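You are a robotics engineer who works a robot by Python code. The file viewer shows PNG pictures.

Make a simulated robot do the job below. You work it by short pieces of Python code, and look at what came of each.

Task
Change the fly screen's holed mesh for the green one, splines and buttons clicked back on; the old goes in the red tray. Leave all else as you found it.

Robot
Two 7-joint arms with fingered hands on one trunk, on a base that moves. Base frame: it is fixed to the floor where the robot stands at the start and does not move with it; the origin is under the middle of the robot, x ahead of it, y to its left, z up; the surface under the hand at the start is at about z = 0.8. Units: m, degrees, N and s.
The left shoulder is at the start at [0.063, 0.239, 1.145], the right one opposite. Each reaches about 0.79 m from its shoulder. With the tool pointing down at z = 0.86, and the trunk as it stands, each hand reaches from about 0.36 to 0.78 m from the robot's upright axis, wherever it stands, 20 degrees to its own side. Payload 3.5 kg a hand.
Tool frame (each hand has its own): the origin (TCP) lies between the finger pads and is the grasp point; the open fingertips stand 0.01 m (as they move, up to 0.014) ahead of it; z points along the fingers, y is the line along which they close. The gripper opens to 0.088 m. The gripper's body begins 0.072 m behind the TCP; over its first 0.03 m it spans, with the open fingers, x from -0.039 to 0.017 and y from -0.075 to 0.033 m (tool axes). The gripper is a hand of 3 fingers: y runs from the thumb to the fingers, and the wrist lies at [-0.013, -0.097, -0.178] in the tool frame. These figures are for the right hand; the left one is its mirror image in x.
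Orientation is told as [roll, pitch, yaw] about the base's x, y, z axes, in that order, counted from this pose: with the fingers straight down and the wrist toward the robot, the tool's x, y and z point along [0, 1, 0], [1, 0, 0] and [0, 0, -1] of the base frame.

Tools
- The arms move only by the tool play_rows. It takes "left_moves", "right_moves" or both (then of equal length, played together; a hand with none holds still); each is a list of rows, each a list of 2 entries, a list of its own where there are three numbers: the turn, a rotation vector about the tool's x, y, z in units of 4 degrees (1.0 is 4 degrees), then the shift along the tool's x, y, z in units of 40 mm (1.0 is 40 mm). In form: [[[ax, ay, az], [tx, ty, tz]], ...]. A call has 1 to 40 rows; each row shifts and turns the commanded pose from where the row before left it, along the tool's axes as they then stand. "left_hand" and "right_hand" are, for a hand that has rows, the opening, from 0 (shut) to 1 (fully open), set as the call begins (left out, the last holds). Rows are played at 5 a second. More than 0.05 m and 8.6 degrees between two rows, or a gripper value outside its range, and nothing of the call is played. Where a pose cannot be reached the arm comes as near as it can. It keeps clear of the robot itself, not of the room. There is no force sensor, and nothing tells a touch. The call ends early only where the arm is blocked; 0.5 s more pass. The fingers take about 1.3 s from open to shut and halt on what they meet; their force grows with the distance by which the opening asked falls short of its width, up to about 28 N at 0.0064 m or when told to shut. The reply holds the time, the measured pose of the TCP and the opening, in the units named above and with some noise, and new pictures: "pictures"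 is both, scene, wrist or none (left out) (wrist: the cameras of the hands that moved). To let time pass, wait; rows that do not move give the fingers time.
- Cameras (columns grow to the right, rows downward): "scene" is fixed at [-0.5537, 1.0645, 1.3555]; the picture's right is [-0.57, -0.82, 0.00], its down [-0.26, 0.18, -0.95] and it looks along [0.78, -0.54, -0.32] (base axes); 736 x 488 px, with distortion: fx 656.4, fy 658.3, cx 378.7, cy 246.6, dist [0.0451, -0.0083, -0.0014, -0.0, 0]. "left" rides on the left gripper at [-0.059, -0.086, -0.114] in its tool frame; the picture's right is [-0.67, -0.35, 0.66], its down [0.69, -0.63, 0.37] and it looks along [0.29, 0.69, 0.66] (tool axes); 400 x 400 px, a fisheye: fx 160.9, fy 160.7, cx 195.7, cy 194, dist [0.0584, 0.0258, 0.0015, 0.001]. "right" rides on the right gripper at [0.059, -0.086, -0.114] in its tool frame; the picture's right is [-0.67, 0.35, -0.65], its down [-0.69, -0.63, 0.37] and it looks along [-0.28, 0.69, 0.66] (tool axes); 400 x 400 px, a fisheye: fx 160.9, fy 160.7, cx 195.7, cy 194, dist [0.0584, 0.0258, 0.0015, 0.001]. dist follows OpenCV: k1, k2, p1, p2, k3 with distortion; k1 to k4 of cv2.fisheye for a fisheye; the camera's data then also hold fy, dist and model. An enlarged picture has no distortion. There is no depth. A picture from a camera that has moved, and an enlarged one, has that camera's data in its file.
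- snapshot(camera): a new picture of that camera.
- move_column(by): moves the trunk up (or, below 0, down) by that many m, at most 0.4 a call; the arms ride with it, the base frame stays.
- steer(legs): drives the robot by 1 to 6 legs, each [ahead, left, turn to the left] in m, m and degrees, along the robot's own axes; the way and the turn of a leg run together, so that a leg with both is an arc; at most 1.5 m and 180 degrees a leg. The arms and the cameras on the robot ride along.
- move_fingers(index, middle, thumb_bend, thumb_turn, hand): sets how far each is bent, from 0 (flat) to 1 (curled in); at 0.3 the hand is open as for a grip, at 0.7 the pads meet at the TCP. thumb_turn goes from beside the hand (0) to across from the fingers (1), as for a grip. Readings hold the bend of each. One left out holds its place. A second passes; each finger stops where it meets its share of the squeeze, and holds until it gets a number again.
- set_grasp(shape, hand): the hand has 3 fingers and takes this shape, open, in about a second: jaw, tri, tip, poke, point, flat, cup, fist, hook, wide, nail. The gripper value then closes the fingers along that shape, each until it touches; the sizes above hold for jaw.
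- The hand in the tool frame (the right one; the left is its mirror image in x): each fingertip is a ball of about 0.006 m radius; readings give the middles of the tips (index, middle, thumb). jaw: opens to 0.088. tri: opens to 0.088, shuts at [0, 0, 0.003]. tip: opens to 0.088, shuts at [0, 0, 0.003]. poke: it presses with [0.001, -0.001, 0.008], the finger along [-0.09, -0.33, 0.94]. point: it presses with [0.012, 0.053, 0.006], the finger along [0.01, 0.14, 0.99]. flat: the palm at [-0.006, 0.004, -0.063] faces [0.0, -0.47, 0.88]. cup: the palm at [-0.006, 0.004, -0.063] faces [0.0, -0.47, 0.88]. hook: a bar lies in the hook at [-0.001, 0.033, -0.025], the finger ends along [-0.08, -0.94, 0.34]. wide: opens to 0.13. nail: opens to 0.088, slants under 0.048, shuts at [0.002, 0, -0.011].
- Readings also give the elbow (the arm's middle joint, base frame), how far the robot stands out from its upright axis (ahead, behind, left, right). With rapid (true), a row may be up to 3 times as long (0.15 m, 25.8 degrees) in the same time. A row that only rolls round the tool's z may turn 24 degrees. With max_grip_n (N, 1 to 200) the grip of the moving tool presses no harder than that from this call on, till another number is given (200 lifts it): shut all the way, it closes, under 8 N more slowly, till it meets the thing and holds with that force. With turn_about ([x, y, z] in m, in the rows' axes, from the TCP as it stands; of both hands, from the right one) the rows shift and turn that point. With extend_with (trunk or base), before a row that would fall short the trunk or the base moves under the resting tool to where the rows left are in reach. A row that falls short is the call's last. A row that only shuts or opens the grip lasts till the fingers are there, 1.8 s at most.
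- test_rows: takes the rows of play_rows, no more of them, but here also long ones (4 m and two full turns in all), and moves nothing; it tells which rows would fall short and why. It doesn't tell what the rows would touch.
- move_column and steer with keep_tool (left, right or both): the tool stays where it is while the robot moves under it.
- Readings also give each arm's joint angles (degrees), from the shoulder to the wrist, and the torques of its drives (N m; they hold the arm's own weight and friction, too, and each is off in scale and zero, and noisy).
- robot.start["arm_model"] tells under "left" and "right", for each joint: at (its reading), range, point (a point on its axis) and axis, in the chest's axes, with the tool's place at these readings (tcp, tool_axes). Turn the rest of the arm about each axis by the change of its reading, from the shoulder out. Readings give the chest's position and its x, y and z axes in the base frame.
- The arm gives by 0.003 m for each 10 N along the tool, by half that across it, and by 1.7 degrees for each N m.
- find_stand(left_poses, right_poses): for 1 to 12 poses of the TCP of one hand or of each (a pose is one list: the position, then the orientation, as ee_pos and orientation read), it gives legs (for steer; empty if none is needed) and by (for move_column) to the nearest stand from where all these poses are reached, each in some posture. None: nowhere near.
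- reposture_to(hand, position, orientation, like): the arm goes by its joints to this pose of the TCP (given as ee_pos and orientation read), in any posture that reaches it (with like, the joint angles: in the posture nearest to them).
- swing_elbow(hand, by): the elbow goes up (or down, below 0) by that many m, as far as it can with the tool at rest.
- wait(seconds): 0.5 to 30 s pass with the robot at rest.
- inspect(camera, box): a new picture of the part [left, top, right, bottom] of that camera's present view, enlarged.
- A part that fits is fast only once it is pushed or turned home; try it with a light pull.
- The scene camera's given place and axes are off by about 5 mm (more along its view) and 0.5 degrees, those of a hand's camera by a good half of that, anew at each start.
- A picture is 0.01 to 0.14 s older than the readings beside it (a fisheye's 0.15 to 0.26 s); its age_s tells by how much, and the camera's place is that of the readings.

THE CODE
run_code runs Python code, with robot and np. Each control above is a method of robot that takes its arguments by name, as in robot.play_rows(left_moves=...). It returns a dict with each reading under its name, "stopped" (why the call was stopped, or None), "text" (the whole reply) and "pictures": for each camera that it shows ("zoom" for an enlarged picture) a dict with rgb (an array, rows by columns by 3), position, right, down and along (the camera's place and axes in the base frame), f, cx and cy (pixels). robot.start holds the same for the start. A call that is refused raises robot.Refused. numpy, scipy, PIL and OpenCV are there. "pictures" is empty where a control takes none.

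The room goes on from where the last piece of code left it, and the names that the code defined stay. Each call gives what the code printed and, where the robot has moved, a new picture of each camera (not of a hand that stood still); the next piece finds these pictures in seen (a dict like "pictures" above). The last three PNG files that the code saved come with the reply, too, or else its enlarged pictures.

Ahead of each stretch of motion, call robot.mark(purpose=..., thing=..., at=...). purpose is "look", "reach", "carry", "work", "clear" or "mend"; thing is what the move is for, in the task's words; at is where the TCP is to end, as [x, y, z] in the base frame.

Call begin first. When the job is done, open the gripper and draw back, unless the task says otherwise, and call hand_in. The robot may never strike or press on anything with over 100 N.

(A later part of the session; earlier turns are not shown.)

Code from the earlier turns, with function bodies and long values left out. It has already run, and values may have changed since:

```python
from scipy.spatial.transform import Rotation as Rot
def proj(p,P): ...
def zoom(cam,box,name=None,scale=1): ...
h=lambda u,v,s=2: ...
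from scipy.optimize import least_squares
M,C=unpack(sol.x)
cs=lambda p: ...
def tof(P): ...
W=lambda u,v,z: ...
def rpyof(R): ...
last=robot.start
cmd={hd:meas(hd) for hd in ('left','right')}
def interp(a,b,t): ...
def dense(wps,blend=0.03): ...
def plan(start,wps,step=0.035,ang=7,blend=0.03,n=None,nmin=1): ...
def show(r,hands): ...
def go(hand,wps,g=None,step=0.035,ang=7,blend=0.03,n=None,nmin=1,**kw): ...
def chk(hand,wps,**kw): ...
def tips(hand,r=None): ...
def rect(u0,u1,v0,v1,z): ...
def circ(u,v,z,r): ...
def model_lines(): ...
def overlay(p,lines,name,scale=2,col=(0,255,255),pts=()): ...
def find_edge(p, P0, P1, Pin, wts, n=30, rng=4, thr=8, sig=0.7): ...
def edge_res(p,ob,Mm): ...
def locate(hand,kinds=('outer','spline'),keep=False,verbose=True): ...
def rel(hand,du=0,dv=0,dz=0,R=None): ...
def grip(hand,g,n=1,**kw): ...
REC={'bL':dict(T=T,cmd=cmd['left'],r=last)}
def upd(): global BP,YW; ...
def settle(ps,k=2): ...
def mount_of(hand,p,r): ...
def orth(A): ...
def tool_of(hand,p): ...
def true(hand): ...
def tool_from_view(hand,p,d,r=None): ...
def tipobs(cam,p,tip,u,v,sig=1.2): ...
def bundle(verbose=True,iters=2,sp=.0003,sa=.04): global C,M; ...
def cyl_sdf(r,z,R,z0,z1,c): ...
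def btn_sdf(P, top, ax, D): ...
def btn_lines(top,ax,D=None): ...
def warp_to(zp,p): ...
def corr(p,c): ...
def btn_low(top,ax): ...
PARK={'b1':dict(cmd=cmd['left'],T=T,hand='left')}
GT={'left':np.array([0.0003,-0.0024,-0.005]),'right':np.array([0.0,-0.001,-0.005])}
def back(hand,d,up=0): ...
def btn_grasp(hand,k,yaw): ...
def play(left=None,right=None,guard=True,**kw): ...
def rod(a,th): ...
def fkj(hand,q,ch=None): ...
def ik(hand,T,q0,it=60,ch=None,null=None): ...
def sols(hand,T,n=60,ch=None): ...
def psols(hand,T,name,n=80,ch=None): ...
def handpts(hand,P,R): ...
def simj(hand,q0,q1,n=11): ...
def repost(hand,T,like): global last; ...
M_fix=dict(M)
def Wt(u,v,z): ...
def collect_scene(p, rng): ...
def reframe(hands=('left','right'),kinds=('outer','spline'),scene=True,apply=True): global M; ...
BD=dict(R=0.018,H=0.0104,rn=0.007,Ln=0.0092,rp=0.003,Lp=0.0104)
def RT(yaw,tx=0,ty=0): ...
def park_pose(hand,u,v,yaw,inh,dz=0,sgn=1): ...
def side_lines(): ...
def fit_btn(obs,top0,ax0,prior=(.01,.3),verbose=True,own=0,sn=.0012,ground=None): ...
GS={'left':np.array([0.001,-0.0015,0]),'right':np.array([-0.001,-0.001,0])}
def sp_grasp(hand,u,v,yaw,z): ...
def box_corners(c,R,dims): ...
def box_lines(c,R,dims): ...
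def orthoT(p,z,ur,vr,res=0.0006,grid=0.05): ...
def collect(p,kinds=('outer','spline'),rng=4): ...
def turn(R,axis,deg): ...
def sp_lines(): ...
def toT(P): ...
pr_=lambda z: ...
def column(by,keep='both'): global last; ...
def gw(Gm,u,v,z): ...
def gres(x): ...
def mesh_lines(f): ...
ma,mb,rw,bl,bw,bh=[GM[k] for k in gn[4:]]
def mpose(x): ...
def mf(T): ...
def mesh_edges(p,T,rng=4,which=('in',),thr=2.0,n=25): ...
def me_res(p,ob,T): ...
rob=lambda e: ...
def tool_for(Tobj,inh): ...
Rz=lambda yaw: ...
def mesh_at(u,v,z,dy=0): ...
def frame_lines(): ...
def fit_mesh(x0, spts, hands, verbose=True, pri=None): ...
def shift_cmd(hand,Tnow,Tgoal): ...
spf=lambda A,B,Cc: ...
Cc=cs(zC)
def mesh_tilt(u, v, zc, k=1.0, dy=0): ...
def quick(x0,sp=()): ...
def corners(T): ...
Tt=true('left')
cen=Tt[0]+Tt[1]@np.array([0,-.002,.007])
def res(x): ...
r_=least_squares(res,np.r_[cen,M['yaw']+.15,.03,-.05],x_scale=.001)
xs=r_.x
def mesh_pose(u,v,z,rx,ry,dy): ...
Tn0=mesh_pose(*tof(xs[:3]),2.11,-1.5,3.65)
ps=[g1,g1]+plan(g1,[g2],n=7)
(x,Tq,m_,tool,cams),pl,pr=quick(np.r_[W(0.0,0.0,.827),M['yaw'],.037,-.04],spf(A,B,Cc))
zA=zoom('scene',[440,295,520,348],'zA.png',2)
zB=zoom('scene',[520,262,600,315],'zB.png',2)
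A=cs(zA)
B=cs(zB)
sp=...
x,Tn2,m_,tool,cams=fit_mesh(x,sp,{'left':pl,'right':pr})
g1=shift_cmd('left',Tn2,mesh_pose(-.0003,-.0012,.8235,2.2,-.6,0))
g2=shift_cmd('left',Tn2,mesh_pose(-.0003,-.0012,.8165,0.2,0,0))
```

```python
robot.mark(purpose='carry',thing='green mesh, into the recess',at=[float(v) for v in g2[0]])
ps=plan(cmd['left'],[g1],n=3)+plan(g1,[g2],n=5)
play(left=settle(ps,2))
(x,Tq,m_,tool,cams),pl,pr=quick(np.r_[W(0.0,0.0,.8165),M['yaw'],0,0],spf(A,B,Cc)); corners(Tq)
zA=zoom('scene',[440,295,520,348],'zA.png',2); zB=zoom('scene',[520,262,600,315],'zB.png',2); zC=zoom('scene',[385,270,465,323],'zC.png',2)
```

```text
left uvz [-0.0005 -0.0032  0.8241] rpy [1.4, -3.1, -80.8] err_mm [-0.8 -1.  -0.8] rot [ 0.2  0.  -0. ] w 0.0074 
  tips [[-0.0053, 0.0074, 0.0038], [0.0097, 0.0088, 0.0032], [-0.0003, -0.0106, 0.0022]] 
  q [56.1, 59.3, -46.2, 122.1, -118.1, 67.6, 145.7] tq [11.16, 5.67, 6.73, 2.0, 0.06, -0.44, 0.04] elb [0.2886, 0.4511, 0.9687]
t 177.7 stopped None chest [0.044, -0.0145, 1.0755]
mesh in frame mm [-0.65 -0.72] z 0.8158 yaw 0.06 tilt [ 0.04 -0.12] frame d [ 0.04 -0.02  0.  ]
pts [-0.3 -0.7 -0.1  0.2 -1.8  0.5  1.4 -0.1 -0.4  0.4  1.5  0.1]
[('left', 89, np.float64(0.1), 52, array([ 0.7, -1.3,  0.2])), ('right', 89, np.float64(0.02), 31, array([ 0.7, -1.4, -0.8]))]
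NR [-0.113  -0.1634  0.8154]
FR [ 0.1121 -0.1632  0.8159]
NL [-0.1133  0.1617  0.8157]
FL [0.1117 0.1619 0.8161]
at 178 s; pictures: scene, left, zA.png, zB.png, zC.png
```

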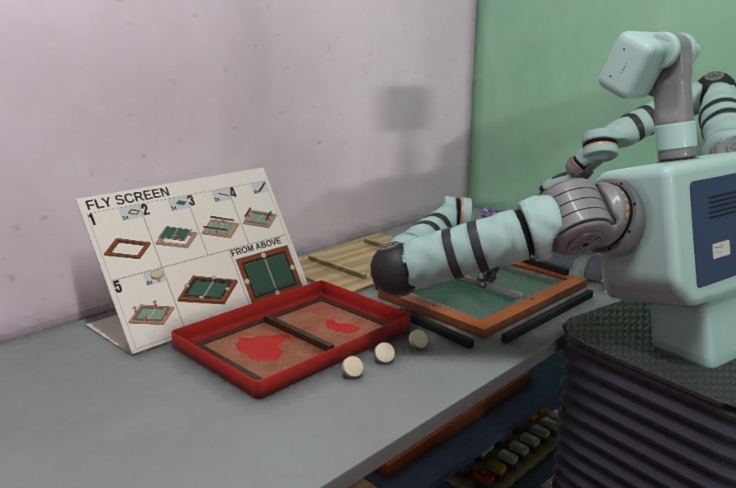

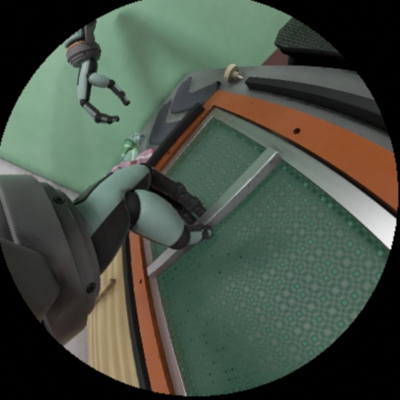

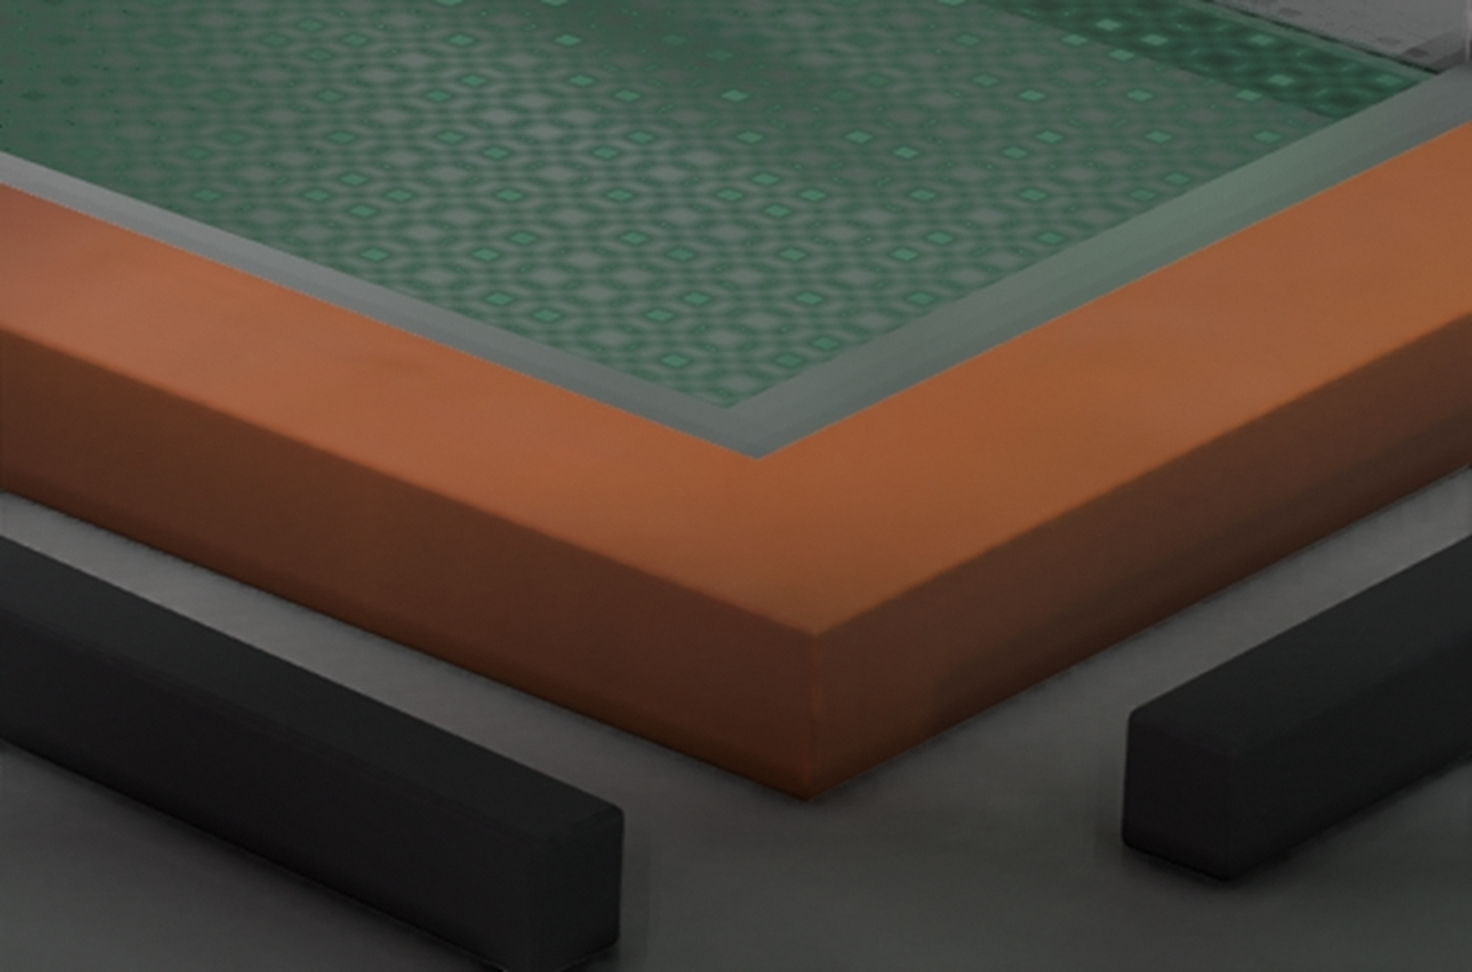

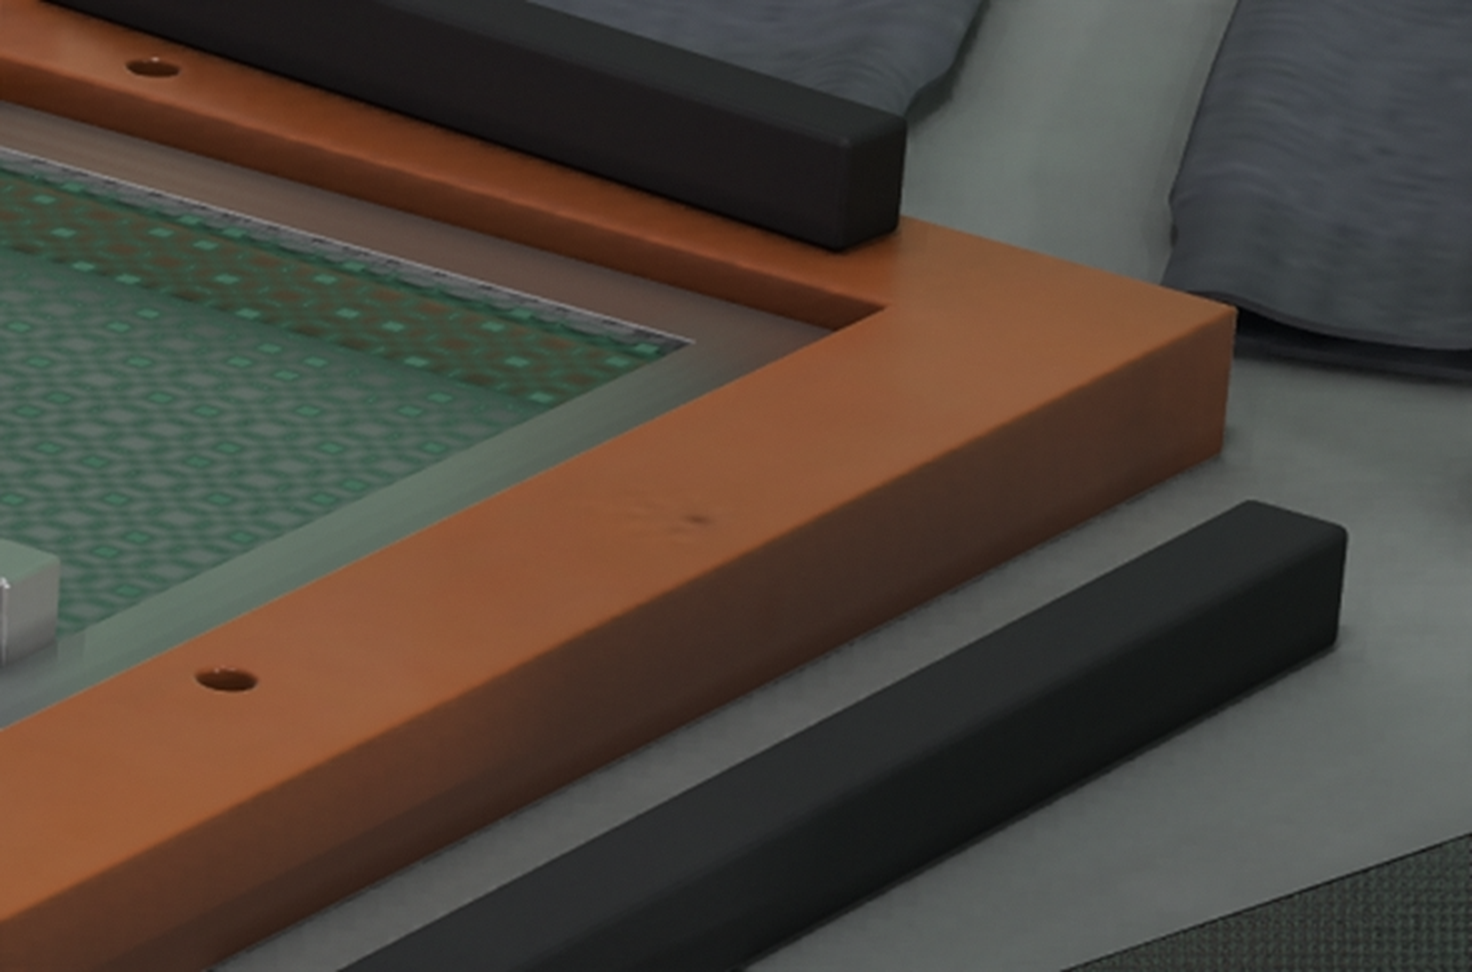

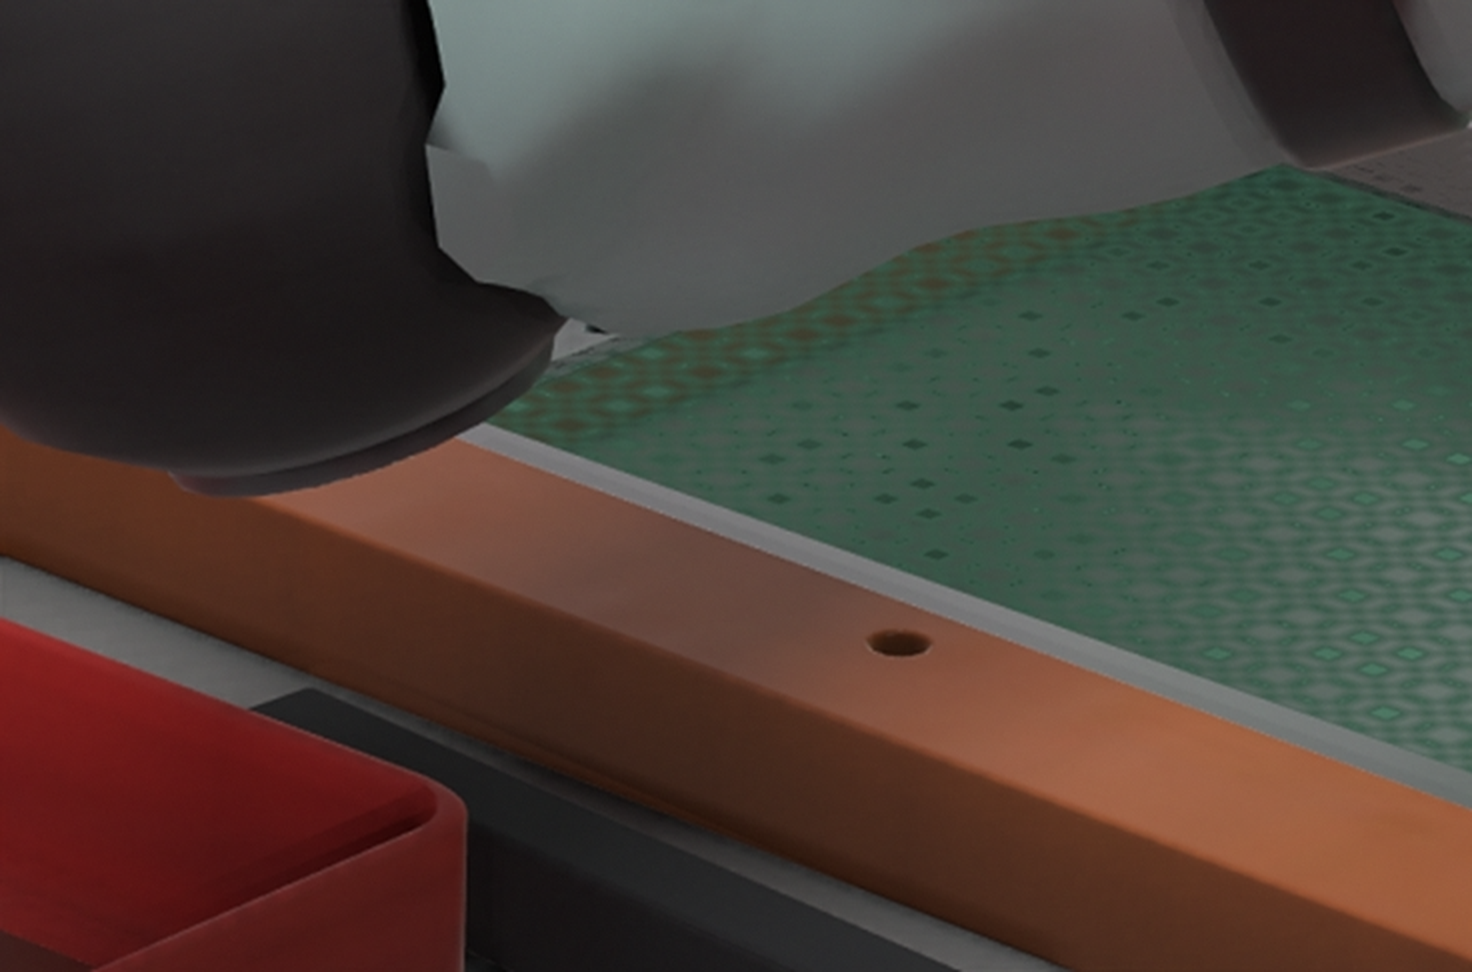

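```python
robot.mark(purpose='work',thing='green mesh, pressed down in the frame',at=[float(v) for v in rel('left',dz=-.0045)[0]])
g=rel('left',dv=.0006,dz=-.0045)
play(left=settle(plan(cmd['left'],[g],n=2),1))
(x,Tq,m_,tool,cams),pl,pr=quick(np.r_[W(0.0,0.0,.8155),M['yaw'],0,0],[]); corners(Tq)
print({k:(np.round(toT(v['cmd'][0]),4),np.round(toT(v['T'][0]),4),np.round(rpyof(v['T'][1]),1)) for k,v in PARK.items() if 'T' in v and 'cmd' in v})
print({k:(np.round(tof(v['T'][0]),4)) for k,v in REC.items() if 'T' in v}); print(GS,GT,BD)
```

```text
left uvz [ 0.     -0.0022  0.8232] rpy [1.5, -3.2, -80.6] err_mm [-0.3 -0.5  2.8] rot [ 0.1 -0.1  0.2] w 0.0083 
  tips [[-0.0065, 0.0075, 0.004], [0.009, 0.0079, 0.0017], [-0.0003, -0.0106, 0.0022]] 
  q [56.5, 59.8, -47.1, 122.1, -117.6, 66.4, 146.0] tq [8.17, 5.75, 4.82, 1.69, 0.12, -0.01, 0.01] elb [0.2869, 0.4517, 0.9682]
t 178.8 stopped None chest [0.0437, -0.0146, 1.0753]
mesh in frame mm [-0.47 -0.36] z 0.8149 yaw -0.09 tilt [ 0.07 -0.54] frame d [0.25 0.15 0.06]
pts []
[('left', 89, np.float64(0.1), 52, array([-0.1, -1.4, -0. ])), ('right', 89, np.float64(0.01), 31, array([ 0.7, -1.5, -0.4]))]
NR [-0.1128 -0.1628  0.8137]
FR [ 0.1122 -0.1629  0.8158]
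NL [-0.1126  0.1624  0.8141]
FL [0.1124 0.1622 0.8162]
{'b1': (array([-0.0756,  0.3099,  0.8163]), array([-0.0765,  0.3123,  0.8159]), array([ 50.1,   0. , -89.9])), 'b2': (array([-0.075 ,  0.385 ,  0.8193]), array([-0.0755,  0.3859,  0.8201]), array([ 54.2,   0.1, -89.8])), 'b3': (array([-0.075 ,  0.47  ,  0.8177]), array([-0.075 ,  0.4689,  0.8188]), array([ 55.9,  -0.1, -89.8])), 'sL': (array([-0.05  ,  0.236 ,  0.8168]), array([-0.0488,  0.2353,  0.8164]), array([  0.1,   0.3, -79.9])), 'b4': (array([-0.188 , -0.21  ,  0.8229]), array([-0.1907, -0.2099,  0.8231]), array([50.9,  0.3, 20.3])), 'sR': (array([-0.0001, -0.1854,  0.8371]), array([-0.0032, -0.1849,  0.8372]), array([ 0.3, -0.1, 99.4])), 'sN': (array([-0.177 , -0.0001,  0.8172]), array([-0.1809,  0.0002,  0.8168]), array([ 0.9,  0.2, 10.2])), 'sF': (array([ 0.1815, -0.0152,  0.8134]), array([ 0.1783, -0.0144,  0.8132]), array([ 1.2,  0.1, 10.3]))}
{'bL': array([-0.0002,  0.173 ,  0.8336]), 'bN': array([-0.1242, -0.0042,  0.837 ]), 'bF': array([ 0.1235, -0.0009,  0.8399]), 'sL': array([-0.0014,  0.1554,  0.8299]), 'bR': array([ 0.001 , -0.1719,  0.8384]), 'sR': array([-0.0007, -0.1587,  0.8314]), 'sN': array([-0.1081, -0.0196,  0.8304]), 'sF': array([ 0.1077, -0.0149,  0.83  ]), 'old': array([-0.0006, -0.    ,  0.8224])}
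{'left': array([ 0.0015, -0.001 ,  0.    ]), 'right': array([-0.0015, -0.0003,  0.    ])} {'left': array([ 0.0008, -0.0015, -0.0028]), 'right': array([-0.0012, -0.0005, -0.0048])} {'R': 0.018, 'H': 0.0104, 'rn': 0.007, 'Ln': 0.0092, 'rp': 0.003, 'Lp': 0.0104}
at 179 s; pictures: scene
```

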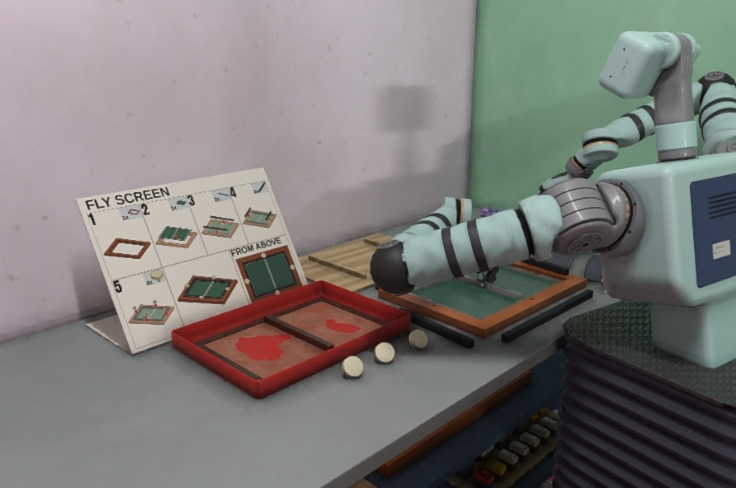

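```python
SW,SH=0.0142,0.0158; SL={'long':.325,'short':.196}
def spT(x): return np.array(x[:3]),Rz(x[3])@Rot.from_rotvec([x[4],x[5],0]).as_matrix()   # long axis = local y, origin = middle of the box
def sp_lines(T,L): return box_lines(T[0],T[1],(SW,L,SH))
def sp_sil(p,T,L):
    hd=np.array([SW,L,SH])/2; cam=T[1].T@(np.array(p['position'])-T[0]); out=[]
    for ax in range(3):
        i,j=[k for k in range(3) if k!=ax]
        for si in (-1,1):
            for sj in (-1,1):
                fi=si*cam[i]>hd[i]; fj=sj*cam[j]>hd[j]
                if fi==fj: continue
                P0=np.zeros(3); P0[i]=si*(hd[i]-.0003); P0[j]=sj*(hd[j]-.0003); P1=P0.copy(); m=.004 if ax==1 else .003
                P0[ax]=-hd[ax]+m; P1[ax]=hd[ax]-m; nin=np.zeros(3); nin[i]=-si; nin[j]=-sj
                out.append((P0,P1,nin,ax,(2 in (i,j)) and P0[2]<0))
    return out
def sp_edges(p,T,L,rng=4,bottom=True,thr=None):
    out=[]
    for P0,P1,nin,ax,bot in sp_sil(p,T,L):
        if bot and not bottom: continue
        for t,uv,nr in find_edge(p,T[0]+T[1]@P0,T[0]+T[1]@P1,T[1]@nin,(-.5,-.3,-.2),n=30 if ax==1 else 3,rng=rng,thr=thr or 3,sig=.8 if 'dist' in p else 1.2):
            out.append((P0+(P1-P0)*t,uv,nr,ax))
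    return out
def fit_sp(x0,L,pics,sig0,bottom=True,rngs=(5,3,2),verbose=True,pts=()):
    # pics: (calibrated picture, px sigma); sig0: prior sigmas of the six pose numbers
    x0=np.array(x0,float); x=x0.copy()
    for rng in rngs:
        ob=[sp_edges(p_,spT(x),L,rng*max(1,s/.35),bottom) for p_,s in pics]
        def res(x):
            T=spT(x); r=[.6*rob(me_res(p_,o,T)/s)*np.array([1 if q[3]==1 else 1.5 for q in o]) for (p_,s),o in zip(pics,ob) if o]
            r+=[(proj(p_,T[0]+T[1]@np.array(P))[0]-np.array(uv))/s for p_,uv,P,s in pts]
            return np.concatenate(r+[(x-x0)/np.array(sig0)])
        x=least_squares(res,x,x_scale=.001).x
    T=spT(x)
    if verbose:
        e0,e1=T[0]+T[1]@[0,-L/2,SH/2],T[0]+T[1]@[0,L/2,SH/2]
        print('spline mid',np.round(tof(T[0]),4),'yaw',round(np.degrees(x[3]-M['yaw']),2),'tilt',np.round(np.degrees(x[4:]),2),'top ends',np.round(tof(e0),4),np.round(tof(e1),4),[(len(o),round(float(np.median(np.abs(me_res(p_,o,T)))),2)) for (p_,s),o in zip(pics,ob) if o])
    return x,T
ZT=0.8022
zF=cs(zoom('scene',[350,255,440,315]))
xF,TF=fit_sp(np.r_[Wt(.177,.003,ZT+SH/2),M_fix['yaw'],0,0],.325,[(cams[1],.35),(cams[0],.5)],[.01,.01,.0005,.05,1e-4,1e-4],bottom=False)
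overlay(cams[1],sp_lines(TF,.325),'o3.png',3); overlay(cams[0],sp_lines(TF,.325),'o2.png',3)
overlay(cs(zoom('scene',[290,205,470,325])),sp_lines(TF,.325),'o1.png',2)
```

```text
spline mid [0.1783 0.0027 0.81  ] yaw 0.75 tilt [-0. -0.] top ends [ 0.1804 -0.1598  0.8179] [0.1762 0.1652 0.8179] [(23, 1.44), (20, 0.14)]
at 179 s; pictures: o3.png, o2.png, o1.png
```

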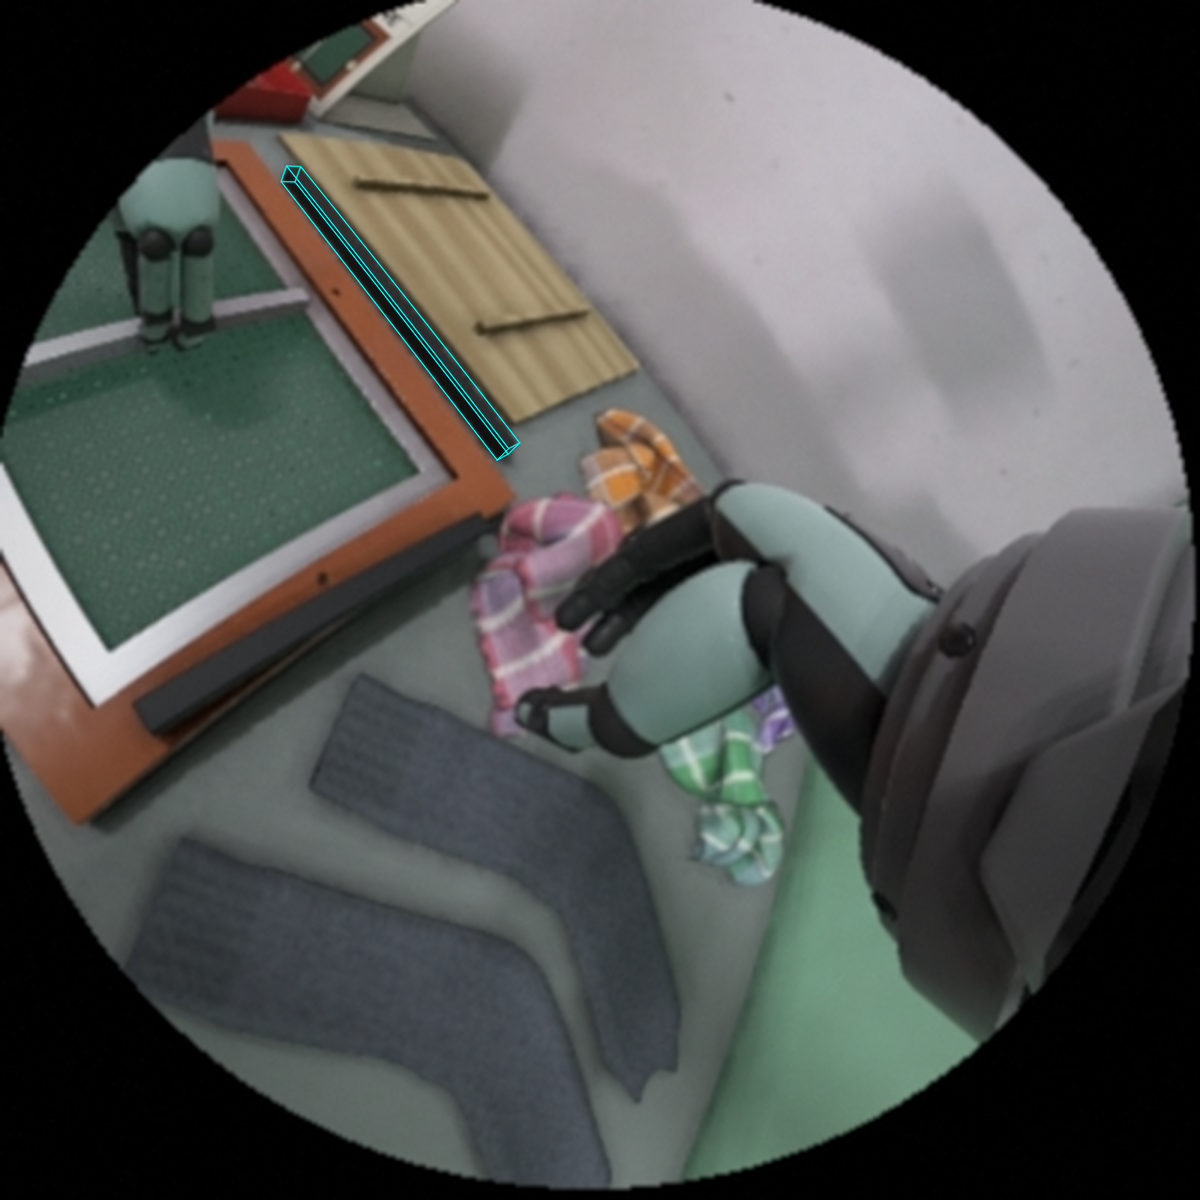

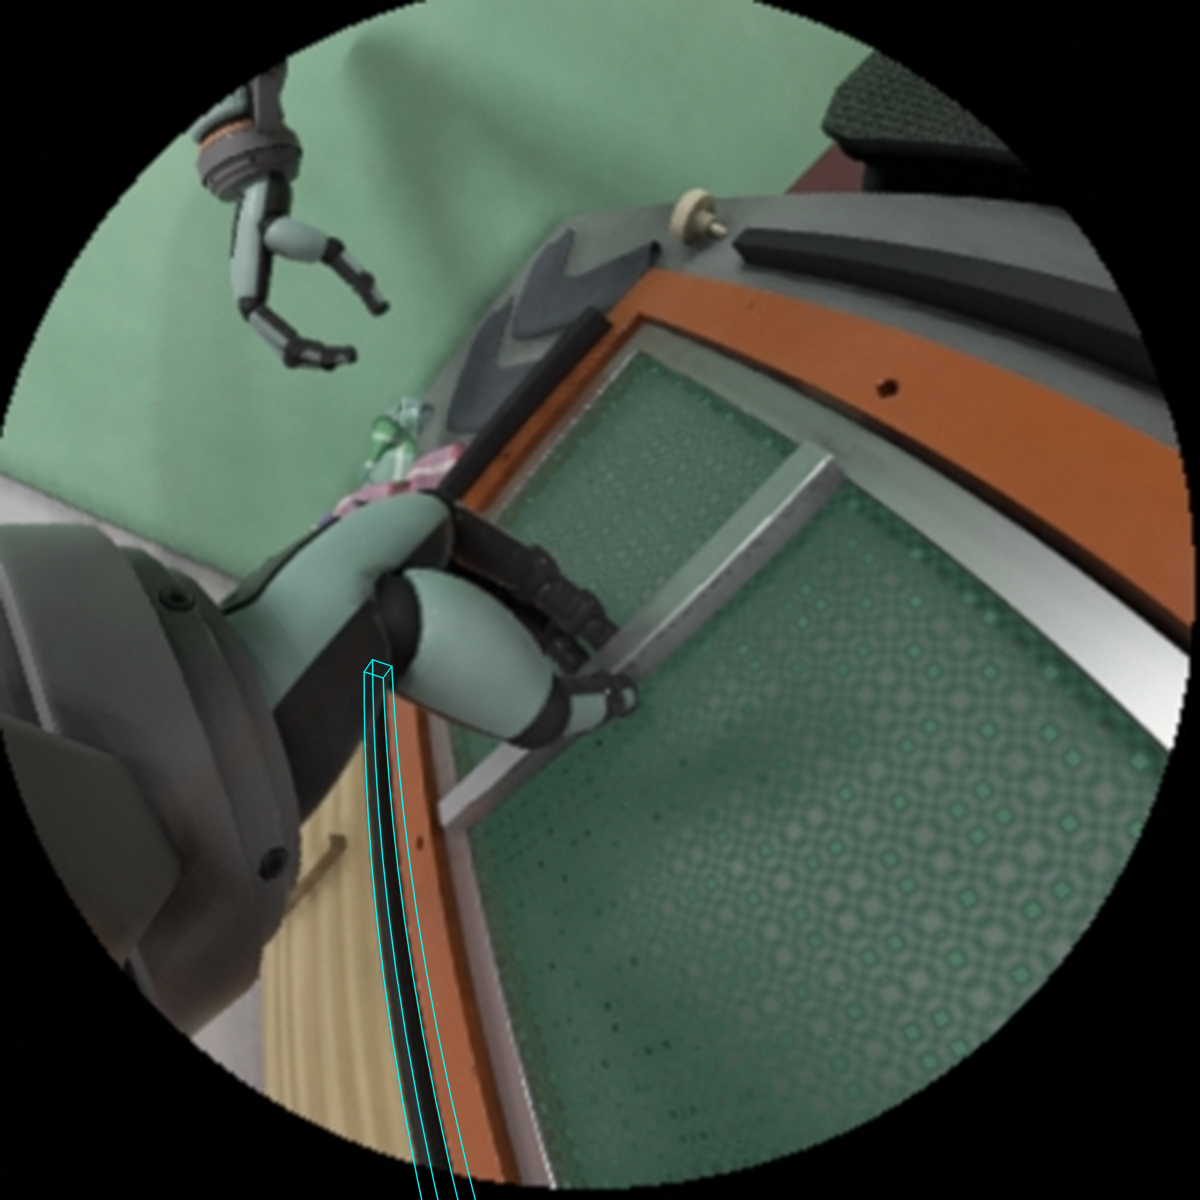

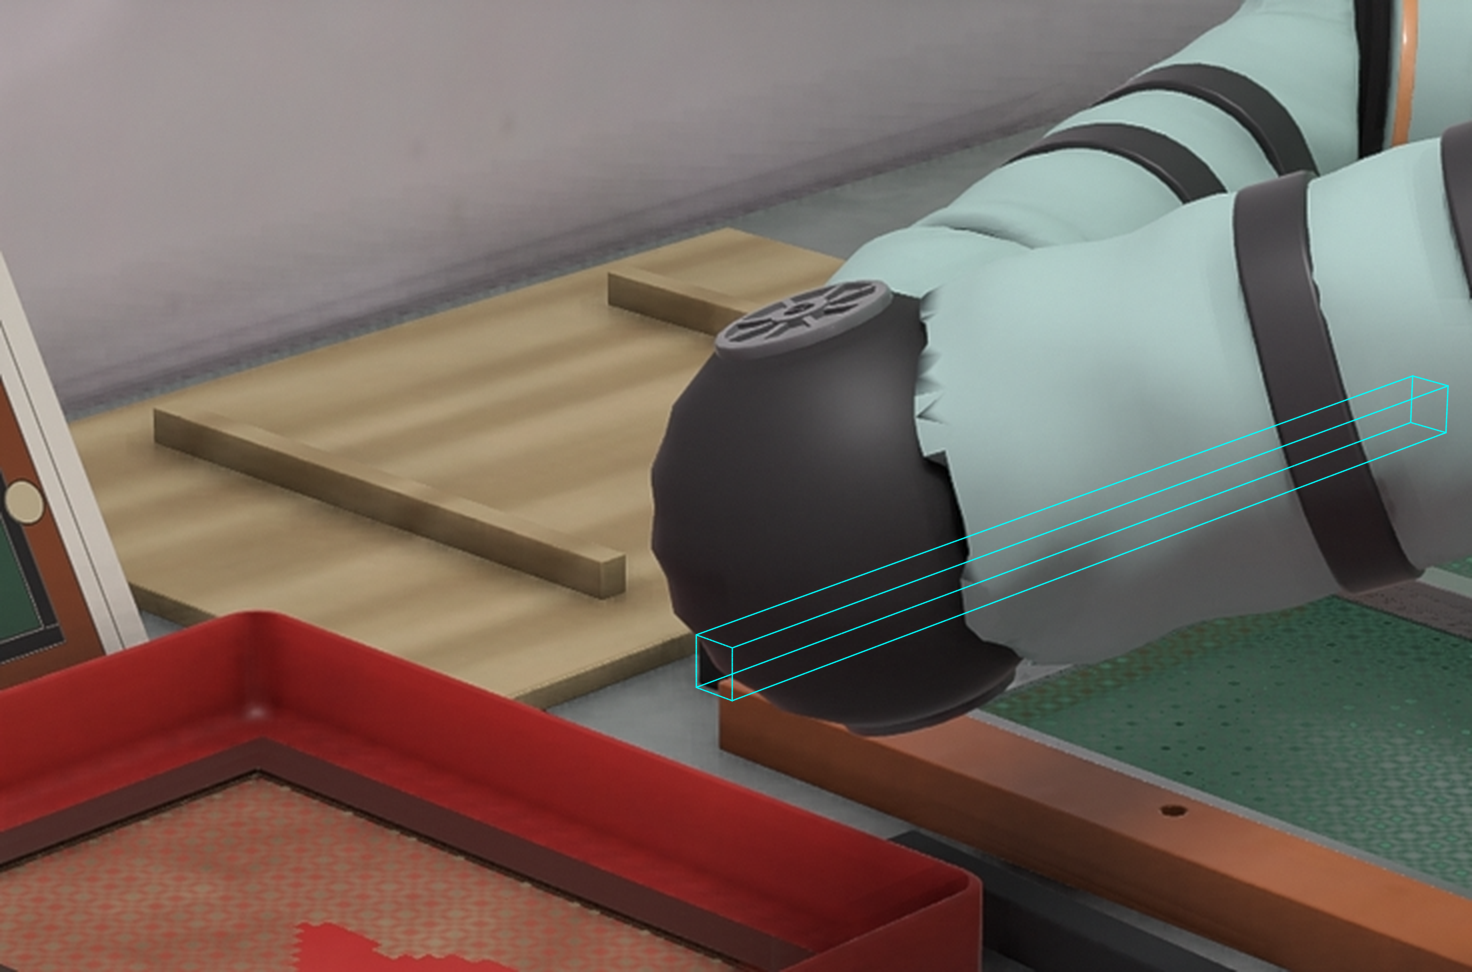

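```python
robot.mark(purpose='clear',thing='green mesh',at=[float(v) for v in cmd['left'][0]+[0,0,.075]])
g=rel('left',dz=.012)
play(left=[rel('left',dz=.003)]*3+[g],lg=0.30,quiet=True)
r=column(0.07,'right')
cmd['left']=(cmd['left'][0]+[0,0,.07],cmd['left'][1])
show(r,['left','right']); print(true('left')[0]-cmd['left'][0],true('right')[0]-cmd['right'][0])
```

```text
left uvz [ 0.0006 -0.0028  0.9006] rpy [1.3, -2.8, -80.8] err_mm [ 0.4 -1.  68.2] rot [ 0.4  0.2 -0. ] w 0.0266 
  tips [[-0.0046, 0.0205, 0.0043], [0.0105, 0.0186, 0.0028], [0.0, -0.02, 0.0022]] 
  q [49.0, 51.3, -40.6, 114.8, -120.9, 76.2, 136.5] tq [11.19, 5.9, 5.8, 2.34, 0.09, -0.14, 0.1] elb [0.2625, 0.4292, 1.0157]
right uvz [ 0.0039 -0.2575  0.9294] rpy [0.0, 0.4, 20.2] err_mm [ 0.4  2.7 -0.6] rot [-0.1  0.4  0. ] w 0.0234 
  tips [[0.0051, 0.0186, 0.004], [-0.0087, 0.0179, 0.0028], [-0.0005, -0.0195, 0.002]] 
  q [112.6, 68.5, -117.0, 125.0, -143.6, 48.1, -110.0] tq [11.85, 1.83, 4.87, -0.83, -0.18, 0.03, 0.09] elb [0.2877, -0.4193, 1.2666]
t 181.8 stopped None chest [0.0158, -0.0151, 1.1515]
[[0.9898, 0.0019, -0.1426], [0.0, 0.9999, 0.0131], [0.1426, -0.013, 0.9897]] [0.531, 0.23, 0.49, 0.513] [-0.226, 0.229] [-0.0008, -0.0002, -0.0]
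left uvz [ 0.0006 -0.0028  0.9006] rpy [1.3, -2.8, -80.8] err_mm [ 0.4 -1.  -1.8] rot [ 0.4  0.2 -0. ] w 0.0266 
  tips [[-0.0046, 0.0205, 0.0043], [0.0105, 0.0186, 0.0028], [0.0, -0.02, 0.0022]] 
  q [49.0, 51.3, -40.6, 114.8, -120.9, 76.2, 136.5] tq [11.19, 5.9, 5.8, 2.34, 0.09, -0.14, 0.1] elb [0.2625, 0.4292, 1.0157]
right uvz [ 0.0039 -0.2575  0.9294] rpy [0.0, 0.4, 20.2] err_mm [ 0.4  2.7 -0.6] rot [-0.1  0.4  0. ] w 0.0234 
  tips [[0.0051, 0.0186, 0.004], [-0.0087, 0.0179, 0.0028], [-0.0005, -0.0195, 0.002]] 
  q [112.6, 68.5, -117.0, 125.0, -143.6, 48.1, -110.0] tq [11.85, 1.83, 4.87, -0.83, -0.18, 0.03, 0.09] elb [0.2877, -0.4193, 1.2666]
t 181.8 stopped None chest [0.0158, -0.0151, 1.1515]
[ 0.0003 -0.0017  0.0002] [-0.0005  0.0001 -0.0015]
at 182 s; pictures: scene, left
```

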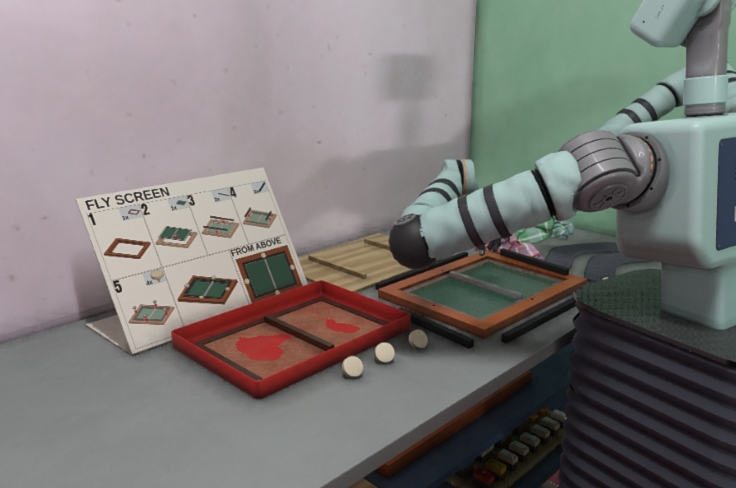

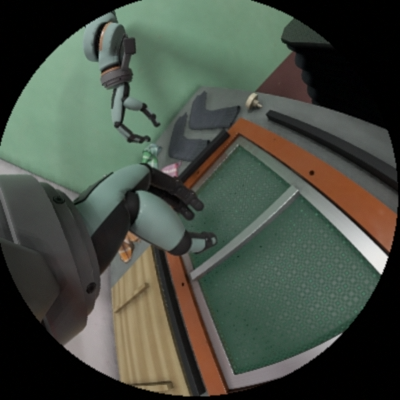

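```python
D=reframe(kinds=('outer',))
pl=robot.snapshot(camera='left')['pictures']['left']; pr=robot.snapshot(camera='right')['pictures']['right']
cL=corr(pl,C['left']+D['left'][1]); cR=corr(pr,C['right']+D['right'][1])
Zs=cs(zoom('scene',[370,235,600,355])); Za=cs(zoom('scene',[372,245,482,318])); Zb=cs(zoom('scene',[485,235,595,308])); Zc=cs(zoom('scene',[400,295,520,365])); Zd=cs(zoom('scene',[490,280,600,353]))
sg=[.01,.01,.0004,.05,1e-4,1e-4]
SP={}
SP['F']=fit_sp(np.r_[W(.177,.001,ZT+SH/2),M['yaw']+.01,0,0],.325,[(cR,.35),(cL,.35),(Za,1.2)],sg,bottom=False)
SP['N']=fit_sp(np.r_[Wt(-.18,.02,ZT+SH/2),M_fix['yaw'],0,0],.325,[(cL,.35),(Zd,1.2)],sg,bottom=False)
SP['L']=fit_sp(np.r_[Wt(-.05,.236,ZT+SH/2),M_fix['yaw']+np.pi/2,0,0],.196,[(Zc,1.2)],sg,bottom=False)
SP['R']=fit_sp(np.r_[W(-.003,-.189,M['z1']+SH/2),M['yaw']+np.pi/2-.07,0,0],.196,[(cR,.35),(cL,.35),(Zb,1.2)],sg,bottom=False)
LN=frame_lines()+mesh_lines(mf(mesh_at(0,0,.815)))[1:]
for k in SP: LN+=sp_lines(SP[k][1],.325 if k in 'FN' else .196)
overlay(Zs,LN,'o1.png',2); overlay(cL,LN,'o2.png',3); overlay(cR,LN,'o3.png',3)
```

```text
frame moved mm [ 0.3 -0.2] deg 0.14 | total [ 1.08  0.11 -0.72] scene [(69, np.float64(0.2)), (43, np.float64(0.9))]
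  left 43 0.1 uvz [-0.0006 -0.0037  0.9014] d [ 1.2 -0.2  0.7] true-cmd [-0.4 -2.2 -1. ]
  right 28 0.1 uvz [ 0.0017 -0.2597  0.9285] d [-0.  0. -0.] true-cmd [-0.5  0.1 -1.5]
spline mid [0.1811 0.001  0.8103] yaw -1.07 tilt [-0.  0.] top ends [ 0.178  -0.1615  0.8182] [0.1841 0.1635 0.8182] [(28, 0.51), (19, 1.19), (27, 0.92)]
spline mid [-0.1799  0.0169  0.8103] yaw 0.01 tilt [ 0. -0.] top ends [-0.1799 -0.1456  0.8182] [-0.18    0.1794  0.8182] [(24, 0.1), (29, 0.14)]
spline mid [-0.0522  0.2346  0.8101] yaw 86.6 tilt [-0.  0.] top ends [0.0456 0.2288 0.818 ] [-0.15    0.2404  0.818 ] [(33, 0.15)]
spline mid [-0.0035 -0.1899  0.8302] yaw 85.27 tilt [-0. -0.] top ends [ 0.0942 -0.1979  0.8381] [-0.1011 -0.1818  0.8381] [(41, 0.11), (26, 0.6), (39, 0.07)]
at 182 s; pictures: o1.png, o2.png, o3.png
```

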